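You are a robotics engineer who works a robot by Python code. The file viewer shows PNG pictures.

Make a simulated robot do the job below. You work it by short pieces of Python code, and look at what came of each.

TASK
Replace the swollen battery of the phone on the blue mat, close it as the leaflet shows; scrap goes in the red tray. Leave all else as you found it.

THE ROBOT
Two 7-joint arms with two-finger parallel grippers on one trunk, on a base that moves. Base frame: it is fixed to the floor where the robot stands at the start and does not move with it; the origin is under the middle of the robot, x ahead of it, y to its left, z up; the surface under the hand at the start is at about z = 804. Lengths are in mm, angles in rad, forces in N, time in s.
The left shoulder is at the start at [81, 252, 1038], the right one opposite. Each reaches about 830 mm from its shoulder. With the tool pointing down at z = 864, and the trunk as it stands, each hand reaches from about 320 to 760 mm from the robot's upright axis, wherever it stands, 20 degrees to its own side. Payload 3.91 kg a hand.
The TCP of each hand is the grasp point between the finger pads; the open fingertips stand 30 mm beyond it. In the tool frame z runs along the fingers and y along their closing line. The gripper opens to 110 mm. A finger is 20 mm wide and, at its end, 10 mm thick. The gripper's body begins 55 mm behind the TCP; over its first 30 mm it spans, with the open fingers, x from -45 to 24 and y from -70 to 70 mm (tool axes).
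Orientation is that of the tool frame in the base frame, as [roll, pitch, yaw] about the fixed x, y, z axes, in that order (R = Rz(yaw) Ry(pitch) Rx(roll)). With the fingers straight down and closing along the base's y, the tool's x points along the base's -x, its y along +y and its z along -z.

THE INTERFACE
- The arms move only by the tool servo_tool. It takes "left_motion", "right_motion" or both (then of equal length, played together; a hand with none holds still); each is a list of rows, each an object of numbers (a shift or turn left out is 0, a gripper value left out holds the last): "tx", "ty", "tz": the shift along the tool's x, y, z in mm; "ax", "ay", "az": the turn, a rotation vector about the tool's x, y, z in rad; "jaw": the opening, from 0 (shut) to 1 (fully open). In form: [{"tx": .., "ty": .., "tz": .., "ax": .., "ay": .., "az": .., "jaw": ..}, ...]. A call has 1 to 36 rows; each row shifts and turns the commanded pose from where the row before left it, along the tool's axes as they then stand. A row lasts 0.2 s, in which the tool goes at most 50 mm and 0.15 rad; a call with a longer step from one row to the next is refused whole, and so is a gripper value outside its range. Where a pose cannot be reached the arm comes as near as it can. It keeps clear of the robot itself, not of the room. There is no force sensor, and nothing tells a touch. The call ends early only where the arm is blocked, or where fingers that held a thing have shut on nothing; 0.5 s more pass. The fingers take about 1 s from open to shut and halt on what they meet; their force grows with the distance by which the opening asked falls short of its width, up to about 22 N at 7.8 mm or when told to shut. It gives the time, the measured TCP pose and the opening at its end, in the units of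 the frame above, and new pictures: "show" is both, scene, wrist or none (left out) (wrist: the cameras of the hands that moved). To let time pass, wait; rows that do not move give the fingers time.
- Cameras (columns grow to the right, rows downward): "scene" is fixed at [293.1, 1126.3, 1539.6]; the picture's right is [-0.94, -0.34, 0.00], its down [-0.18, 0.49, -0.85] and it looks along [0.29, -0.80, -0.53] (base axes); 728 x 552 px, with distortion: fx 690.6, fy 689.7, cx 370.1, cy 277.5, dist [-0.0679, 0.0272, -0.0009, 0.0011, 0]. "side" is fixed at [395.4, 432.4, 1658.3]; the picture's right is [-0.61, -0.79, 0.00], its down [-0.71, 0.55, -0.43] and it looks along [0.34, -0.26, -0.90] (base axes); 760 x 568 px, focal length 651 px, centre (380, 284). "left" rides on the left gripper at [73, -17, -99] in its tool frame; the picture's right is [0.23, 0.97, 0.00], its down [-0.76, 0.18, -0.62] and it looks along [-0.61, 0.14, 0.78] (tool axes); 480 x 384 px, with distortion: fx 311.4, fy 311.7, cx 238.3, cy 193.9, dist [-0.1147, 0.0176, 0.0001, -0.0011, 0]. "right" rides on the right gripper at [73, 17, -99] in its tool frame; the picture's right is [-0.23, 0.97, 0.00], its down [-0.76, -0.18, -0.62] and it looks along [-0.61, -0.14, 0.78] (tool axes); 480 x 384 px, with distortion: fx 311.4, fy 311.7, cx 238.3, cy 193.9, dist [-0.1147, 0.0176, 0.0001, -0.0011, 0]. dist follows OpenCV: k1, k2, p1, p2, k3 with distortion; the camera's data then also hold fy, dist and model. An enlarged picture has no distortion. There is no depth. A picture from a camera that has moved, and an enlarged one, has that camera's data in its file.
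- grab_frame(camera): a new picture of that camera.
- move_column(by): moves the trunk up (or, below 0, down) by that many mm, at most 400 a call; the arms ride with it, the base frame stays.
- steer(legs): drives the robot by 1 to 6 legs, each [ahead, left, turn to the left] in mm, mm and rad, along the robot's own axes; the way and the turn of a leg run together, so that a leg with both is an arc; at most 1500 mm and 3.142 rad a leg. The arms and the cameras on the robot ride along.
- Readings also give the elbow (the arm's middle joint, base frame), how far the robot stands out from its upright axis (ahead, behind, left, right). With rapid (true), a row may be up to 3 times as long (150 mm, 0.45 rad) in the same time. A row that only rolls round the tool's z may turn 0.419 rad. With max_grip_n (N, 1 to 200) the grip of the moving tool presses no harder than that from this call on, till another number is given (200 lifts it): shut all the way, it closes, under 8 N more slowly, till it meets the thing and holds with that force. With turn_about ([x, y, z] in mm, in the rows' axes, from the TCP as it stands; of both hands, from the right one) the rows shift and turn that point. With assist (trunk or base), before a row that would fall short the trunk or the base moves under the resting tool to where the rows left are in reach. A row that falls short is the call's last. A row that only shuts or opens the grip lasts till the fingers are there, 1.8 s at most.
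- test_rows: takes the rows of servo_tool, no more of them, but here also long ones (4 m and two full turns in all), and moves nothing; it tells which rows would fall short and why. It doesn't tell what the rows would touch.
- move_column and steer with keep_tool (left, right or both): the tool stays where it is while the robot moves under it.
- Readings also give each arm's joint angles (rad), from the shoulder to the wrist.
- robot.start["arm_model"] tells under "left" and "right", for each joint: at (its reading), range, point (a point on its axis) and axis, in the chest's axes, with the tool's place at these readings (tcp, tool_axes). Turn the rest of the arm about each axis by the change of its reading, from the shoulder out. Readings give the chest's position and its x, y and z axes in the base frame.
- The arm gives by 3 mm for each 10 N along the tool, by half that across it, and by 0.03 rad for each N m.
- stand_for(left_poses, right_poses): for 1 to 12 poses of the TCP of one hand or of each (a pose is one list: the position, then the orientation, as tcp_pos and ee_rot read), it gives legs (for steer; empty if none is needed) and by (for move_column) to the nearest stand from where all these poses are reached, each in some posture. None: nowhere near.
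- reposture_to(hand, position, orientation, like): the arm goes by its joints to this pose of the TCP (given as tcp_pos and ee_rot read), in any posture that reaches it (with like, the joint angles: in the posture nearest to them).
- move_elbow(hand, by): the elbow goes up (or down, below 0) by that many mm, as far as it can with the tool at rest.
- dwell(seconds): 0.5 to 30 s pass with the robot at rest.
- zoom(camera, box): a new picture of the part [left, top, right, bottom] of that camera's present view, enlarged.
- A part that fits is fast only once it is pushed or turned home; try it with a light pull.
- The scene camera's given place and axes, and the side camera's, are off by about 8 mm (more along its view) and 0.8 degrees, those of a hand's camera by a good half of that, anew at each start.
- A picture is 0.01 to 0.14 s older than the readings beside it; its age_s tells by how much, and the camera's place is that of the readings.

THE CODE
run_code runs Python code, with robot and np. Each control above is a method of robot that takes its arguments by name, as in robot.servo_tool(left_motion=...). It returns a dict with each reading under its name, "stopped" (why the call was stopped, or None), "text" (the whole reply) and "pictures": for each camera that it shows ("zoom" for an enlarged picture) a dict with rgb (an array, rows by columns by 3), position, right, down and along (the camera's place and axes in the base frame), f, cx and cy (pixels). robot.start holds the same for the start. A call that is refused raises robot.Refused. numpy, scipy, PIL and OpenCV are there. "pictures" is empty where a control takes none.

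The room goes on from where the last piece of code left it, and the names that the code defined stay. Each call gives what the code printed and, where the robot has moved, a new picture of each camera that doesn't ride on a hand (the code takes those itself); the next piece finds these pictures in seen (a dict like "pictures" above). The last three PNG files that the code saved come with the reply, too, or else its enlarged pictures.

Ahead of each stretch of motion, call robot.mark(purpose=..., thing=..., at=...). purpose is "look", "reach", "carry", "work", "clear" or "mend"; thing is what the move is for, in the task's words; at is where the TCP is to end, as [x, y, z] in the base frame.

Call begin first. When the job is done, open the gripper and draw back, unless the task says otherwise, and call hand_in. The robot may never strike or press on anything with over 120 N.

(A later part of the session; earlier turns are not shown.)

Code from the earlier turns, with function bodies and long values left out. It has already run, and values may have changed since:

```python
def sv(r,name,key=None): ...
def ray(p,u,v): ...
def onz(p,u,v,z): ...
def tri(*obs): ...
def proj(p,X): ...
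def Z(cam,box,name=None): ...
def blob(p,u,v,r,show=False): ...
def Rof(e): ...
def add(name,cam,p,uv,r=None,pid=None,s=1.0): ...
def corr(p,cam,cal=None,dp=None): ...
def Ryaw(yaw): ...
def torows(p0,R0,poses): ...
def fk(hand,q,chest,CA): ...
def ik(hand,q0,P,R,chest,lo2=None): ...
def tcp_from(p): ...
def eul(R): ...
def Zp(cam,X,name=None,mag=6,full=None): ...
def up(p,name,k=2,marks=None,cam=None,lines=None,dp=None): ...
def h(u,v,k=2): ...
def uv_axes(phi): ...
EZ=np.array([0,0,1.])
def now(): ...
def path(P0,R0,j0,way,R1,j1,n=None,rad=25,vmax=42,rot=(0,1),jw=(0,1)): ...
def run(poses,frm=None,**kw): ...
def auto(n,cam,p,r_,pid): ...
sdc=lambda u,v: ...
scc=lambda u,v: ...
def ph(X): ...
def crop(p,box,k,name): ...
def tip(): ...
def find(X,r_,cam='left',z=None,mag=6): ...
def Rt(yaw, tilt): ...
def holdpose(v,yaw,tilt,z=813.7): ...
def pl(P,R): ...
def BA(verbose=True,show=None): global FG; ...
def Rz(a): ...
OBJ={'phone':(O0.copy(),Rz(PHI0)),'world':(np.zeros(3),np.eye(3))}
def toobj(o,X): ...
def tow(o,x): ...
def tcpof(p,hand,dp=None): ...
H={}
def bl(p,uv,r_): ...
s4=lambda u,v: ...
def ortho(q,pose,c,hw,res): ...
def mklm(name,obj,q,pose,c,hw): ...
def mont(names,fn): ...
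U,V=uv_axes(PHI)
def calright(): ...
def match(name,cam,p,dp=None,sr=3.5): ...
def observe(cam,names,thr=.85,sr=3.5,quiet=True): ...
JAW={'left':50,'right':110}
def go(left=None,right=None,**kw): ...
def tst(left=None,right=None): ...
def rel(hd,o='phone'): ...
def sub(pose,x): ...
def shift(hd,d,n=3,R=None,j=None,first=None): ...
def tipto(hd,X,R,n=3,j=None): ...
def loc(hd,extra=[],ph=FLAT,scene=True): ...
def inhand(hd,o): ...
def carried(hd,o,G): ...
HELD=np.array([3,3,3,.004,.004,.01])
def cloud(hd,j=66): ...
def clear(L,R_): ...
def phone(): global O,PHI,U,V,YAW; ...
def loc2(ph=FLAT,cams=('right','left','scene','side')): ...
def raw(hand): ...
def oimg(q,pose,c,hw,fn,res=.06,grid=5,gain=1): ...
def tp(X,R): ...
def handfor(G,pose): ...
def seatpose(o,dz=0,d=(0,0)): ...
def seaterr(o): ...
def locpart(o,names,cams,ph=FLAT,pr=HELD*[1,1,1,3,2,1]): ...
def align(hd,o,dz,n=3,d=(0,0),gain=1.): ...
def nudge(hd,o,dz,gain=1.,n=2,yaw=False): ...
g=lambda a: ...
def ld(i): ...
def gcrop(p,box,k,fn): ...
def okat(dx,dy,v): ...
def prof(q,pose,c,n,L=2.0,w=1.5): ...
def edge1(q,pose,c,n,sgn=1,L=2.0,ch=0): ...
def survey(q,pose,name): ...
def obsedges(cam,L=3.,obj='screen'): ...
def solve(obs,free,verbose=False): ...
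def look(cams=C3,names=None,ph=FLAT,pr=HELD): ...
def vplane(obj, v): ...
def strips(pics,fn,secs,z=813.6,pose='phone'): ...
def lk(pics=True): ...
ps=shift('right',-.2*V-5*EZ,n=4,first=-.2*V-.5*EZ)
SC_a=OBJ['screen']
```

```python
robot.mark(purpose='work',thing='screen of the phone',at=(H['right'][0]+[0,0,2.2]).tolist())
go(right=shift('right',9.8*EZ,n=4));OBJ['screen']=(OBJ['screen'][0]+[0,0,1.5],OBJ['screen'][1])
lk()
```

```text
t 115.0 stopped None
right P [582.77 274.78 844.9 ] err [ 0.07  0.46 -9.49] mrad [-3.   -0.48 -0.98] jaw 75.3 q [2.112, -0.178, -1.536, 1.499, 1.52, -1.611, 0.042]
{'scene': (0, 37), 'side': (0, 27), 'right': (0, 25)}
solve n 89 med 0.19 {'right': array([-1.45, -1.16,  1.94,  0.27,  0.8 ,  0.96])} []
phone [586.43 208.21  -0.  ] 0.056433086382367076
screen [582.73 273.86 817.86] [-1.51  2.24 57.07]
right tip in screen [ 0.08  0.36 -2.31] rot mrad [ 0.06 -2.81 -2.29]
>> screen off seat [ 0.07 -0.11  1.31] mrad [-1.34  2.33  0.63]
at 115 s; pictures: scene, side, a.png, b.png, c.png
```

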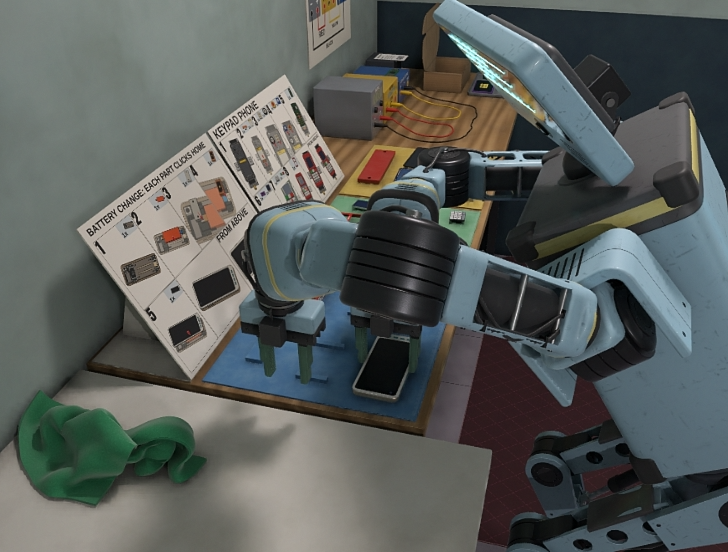

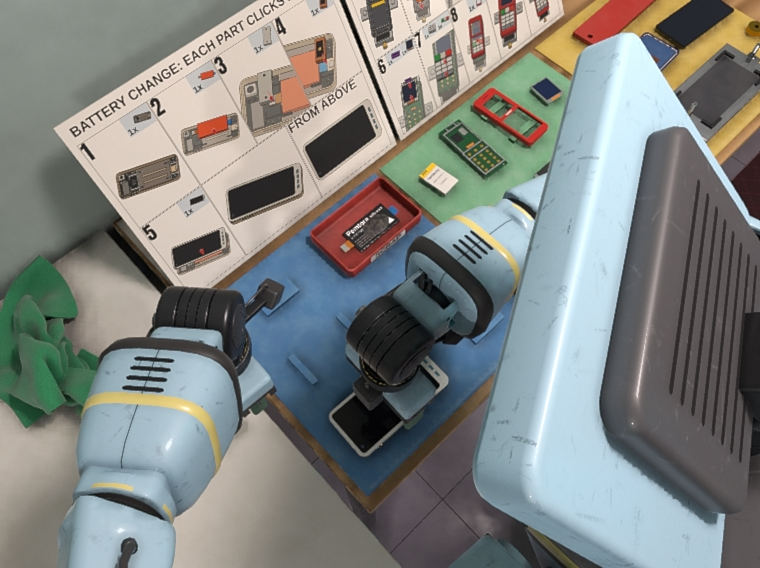

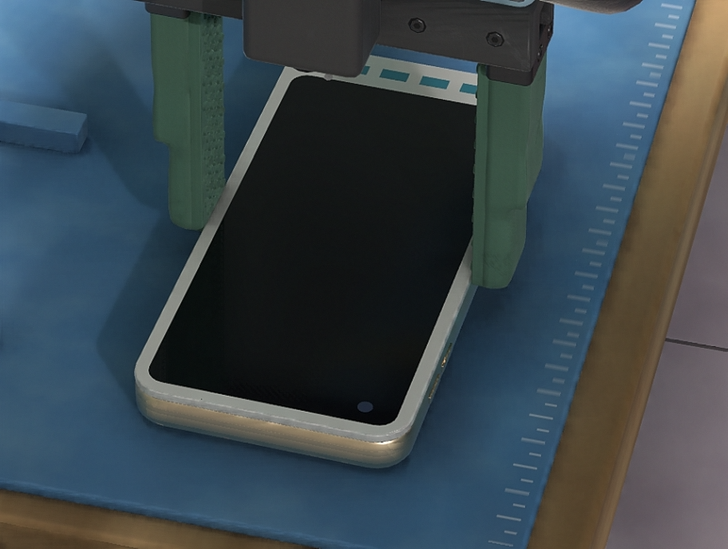

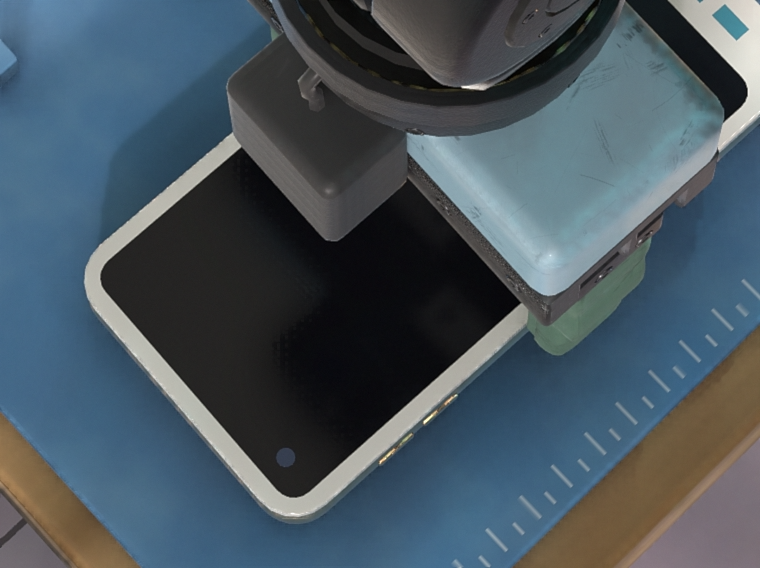

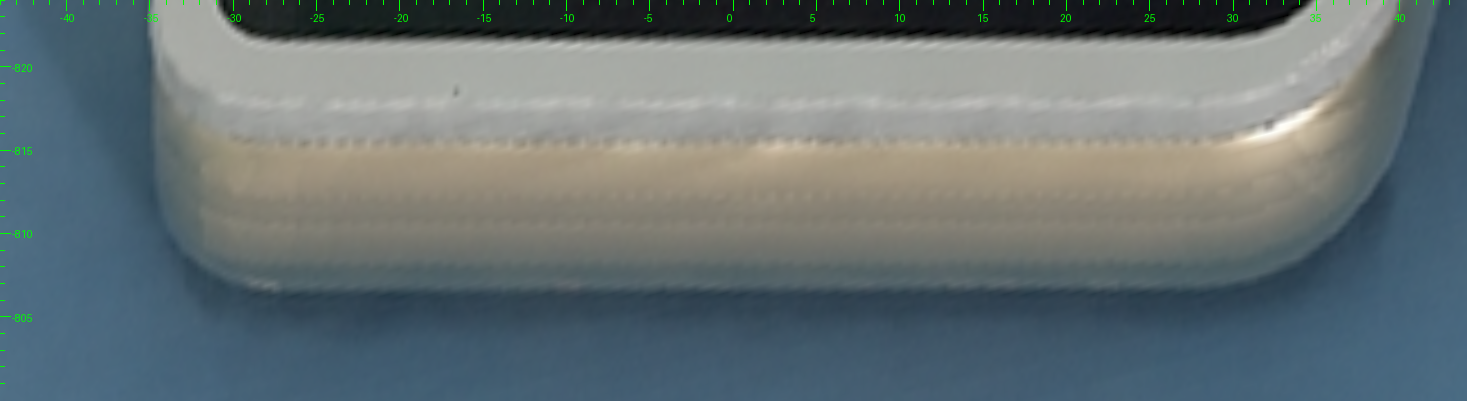

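```python
robot.mark(purpose='work',thing='phone on the blue mat',at=(H['right'][0]+[0,0,-1.1]).tolist())
go(right=shift('right',-3*EZ,n=2))
robot.mark(purpose='clear',thing='phone on the blue mat',at=H['right'][0].tolist())
r=robot.servo_tool(right_motion=[{'jaw':94/110}],max_grip_n=200);print(r['time_s'],r['stopped'],r['right_opening']);JAW['right']=r['right_opening']
OBJ['screen']=SC_a
lk()
```

```text
t 115.6 stopped None
right P [581.03 273.96 845.6 ] err [-1.74 -0.3   3.05] mrad [ 2.2  -2.64  2.07] jaw 75.3 q [2.11, -0.178, -1.538, 1.504, 1.517, -1.609, 0.044]
116.2 None 94.2
{'scene': (0, 43), 'side': (0, 26), 'right': (0, 27)}
solve n 96 med 0.16 {'right': array([-2.06,  0.19,  2.22,  1.02,  0.78,  0.24])} [('e24,-63', 'scene', array([9., 0.]))]
phone [586.43 208.21  -0.  ] 0.056433086382367076
screen [581.93 273.66 816.84] [-0.19  0.05 57.33]
right tip in screen [ 1.27  0.69 -3.26] rot mrad [ 0.65 -1.44 -2.27]
>> screen off seat [-0.74 -0.27  0.29] mrad [-0.09  0.1   0.9 ]
at 116 s; pictures: scene, side, a.png, b.png, c.png
```

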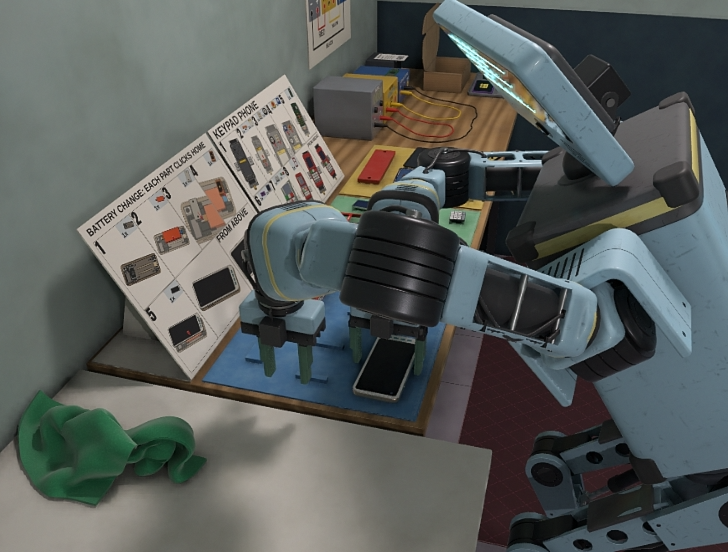

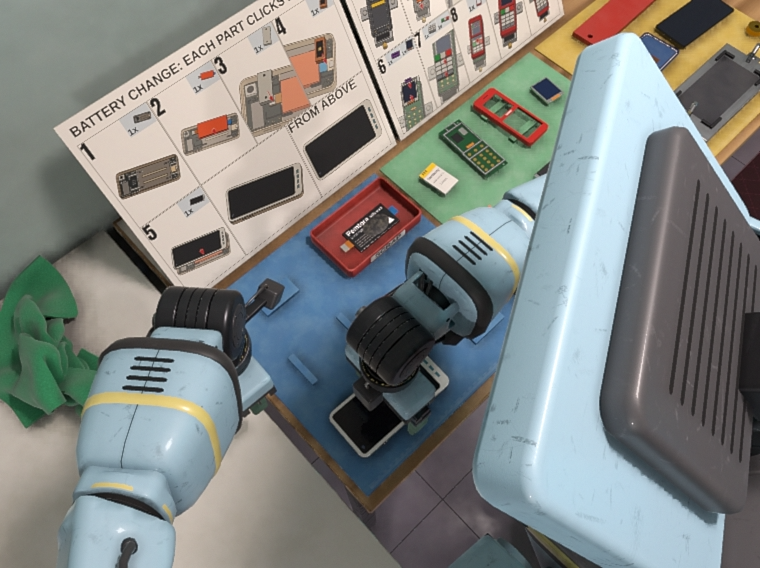

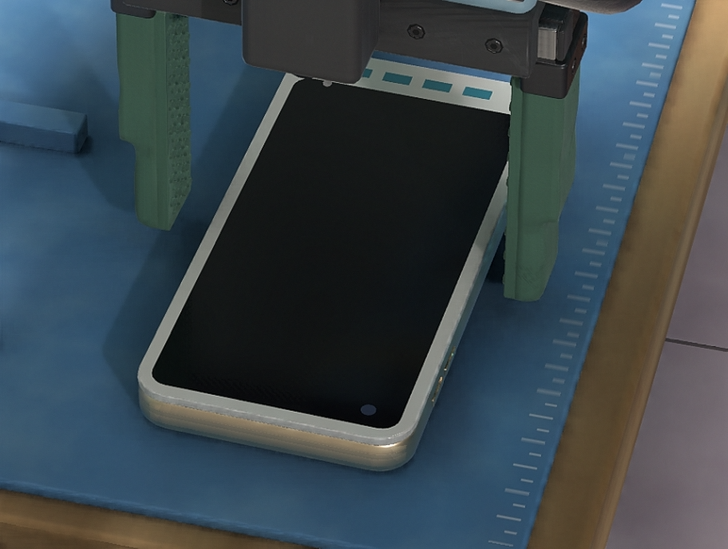

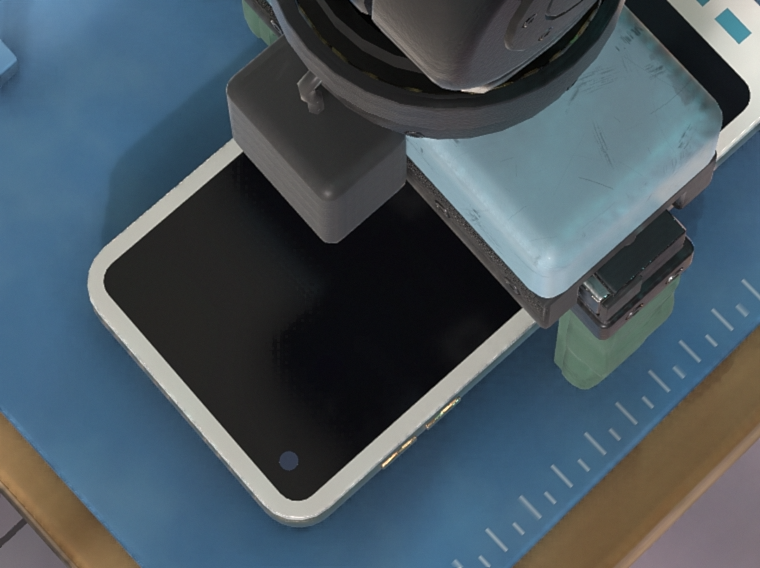

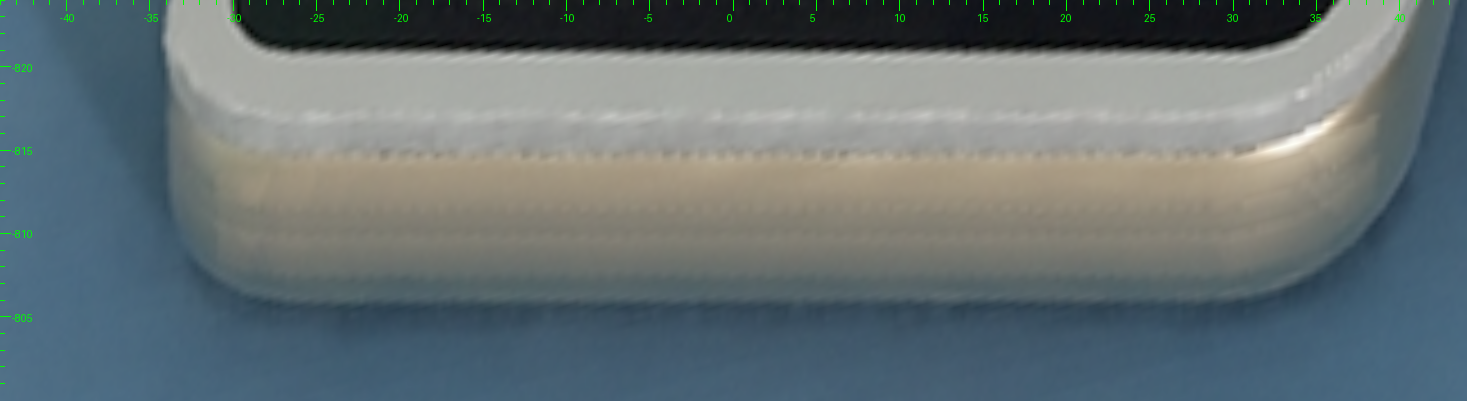

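```python
P0,R0=H['right'];PL,RL=raw('left')
R_=path(P0,R0,94,[P0+[0,0,70],np.array([610,110,965.])],R0,110,n=9,rad=40,jw=(.2,.7))
L_=path(PL,RL,46,[PL+[-25,25,60]],RL,110,n=9,jw=(.2,.9))
if tst(L_,R_):
    robot.mark(purpose='clear',thing='phone on the blue mat',at=R_[-1][0].tolist())
    go(L_,R_)
    obs=look(cams=('scene','side'),names=[],ph=None,pr=HELD*[1,1,1,3,2,1]);seaterr('screen')
    Z('scene',[330,325,451,416],'a.png');Z('side',[230,150,630,470],'b.png');Z('side',[310,335,482,464],'c.png')
```

```text
9 every row is in reach
t 118.5 stopped None
left P [663.98 446.47 964.75] err [-0.46 -0.33  0.33] mrad [-1.88 -1.74 -2.4 ] jaw 108.2 q [-0.038, 2.265, 0.682, 1.908, 2.072, -1.339, 2.353]
right P [609.48 110.11 963.97] err [-0.52  0.11 -1.03] mrad [0.76 3.65 1.74] jaw 109.7 q [2.295, 0.295, -1.372, 1.852, 1.768, -1.758, -0.047]
{'scene': (0, 36), 'side': (0, 46)}
solve n 82 med 0.16 {} []
phone [586.43 208.21  -0.  ] 0.056433086382367076
screen [581.94 273.63 816.7 ] [ 1.27 -0.89 57.02]
right tip in screen [  18.23 -164.63  117.45] rot mrad [ 0.17  3.15 -0.23]
>> screen off seat [-0.74 -0.3   0.15] mrad [ 1.35 -0.88  0.59]
at 118 s; pictures: scene, side, a.png, b.png, c.png
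```

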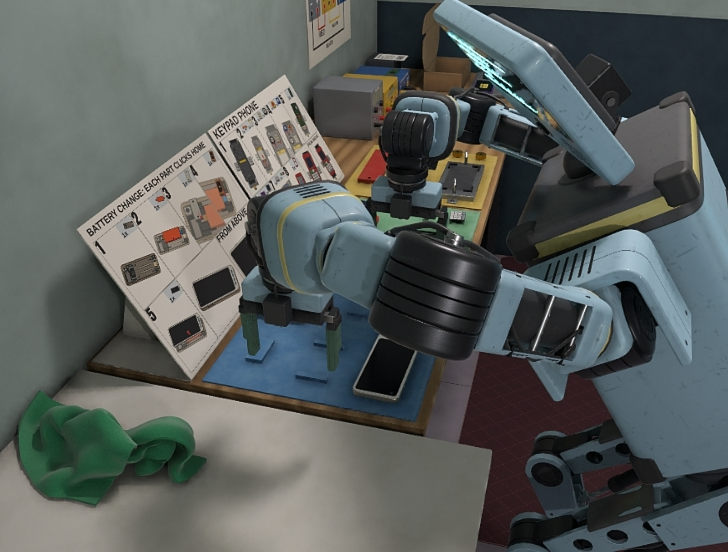

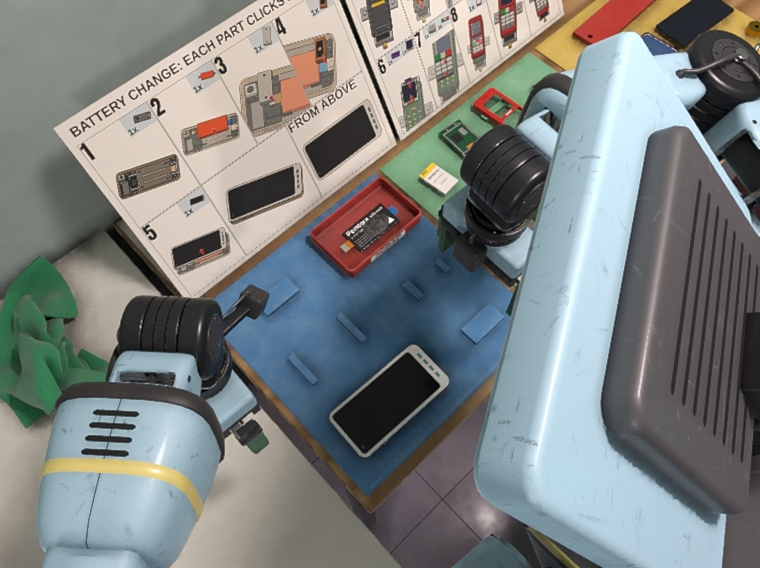

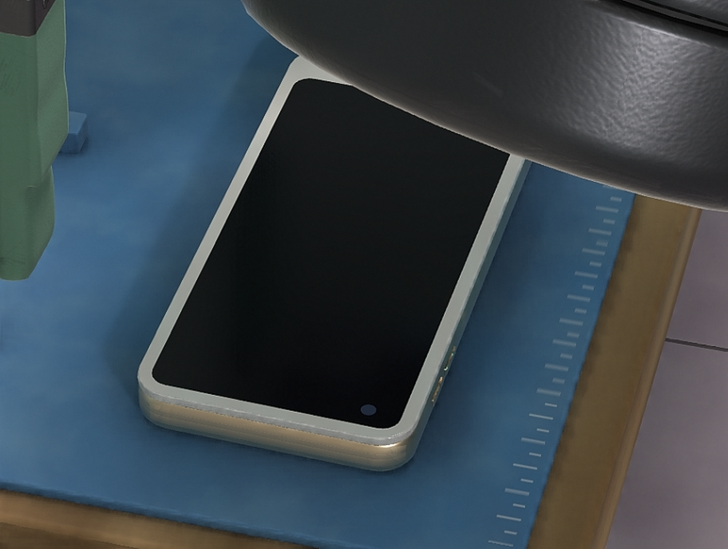

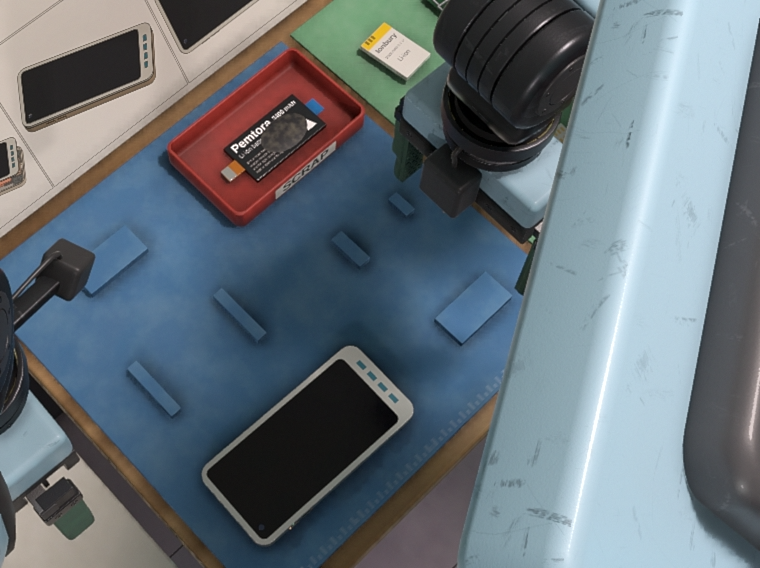

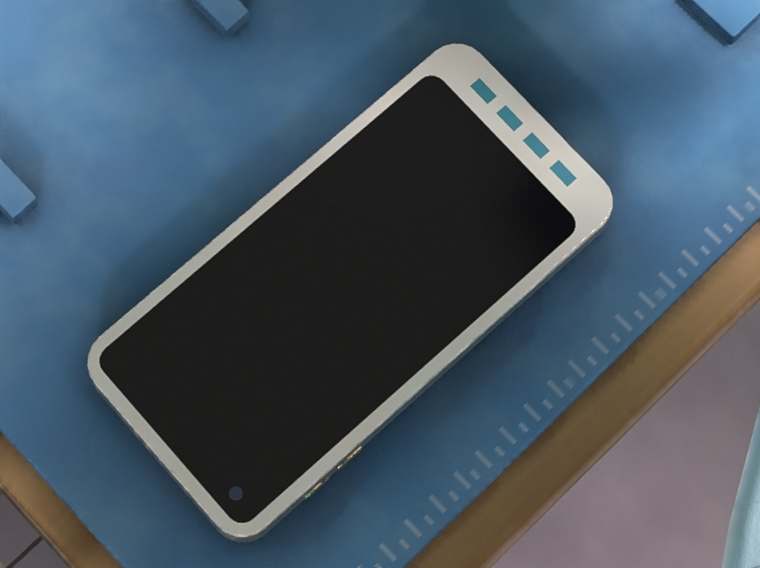

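Request:
hand_in()

```text
Handed in.
```

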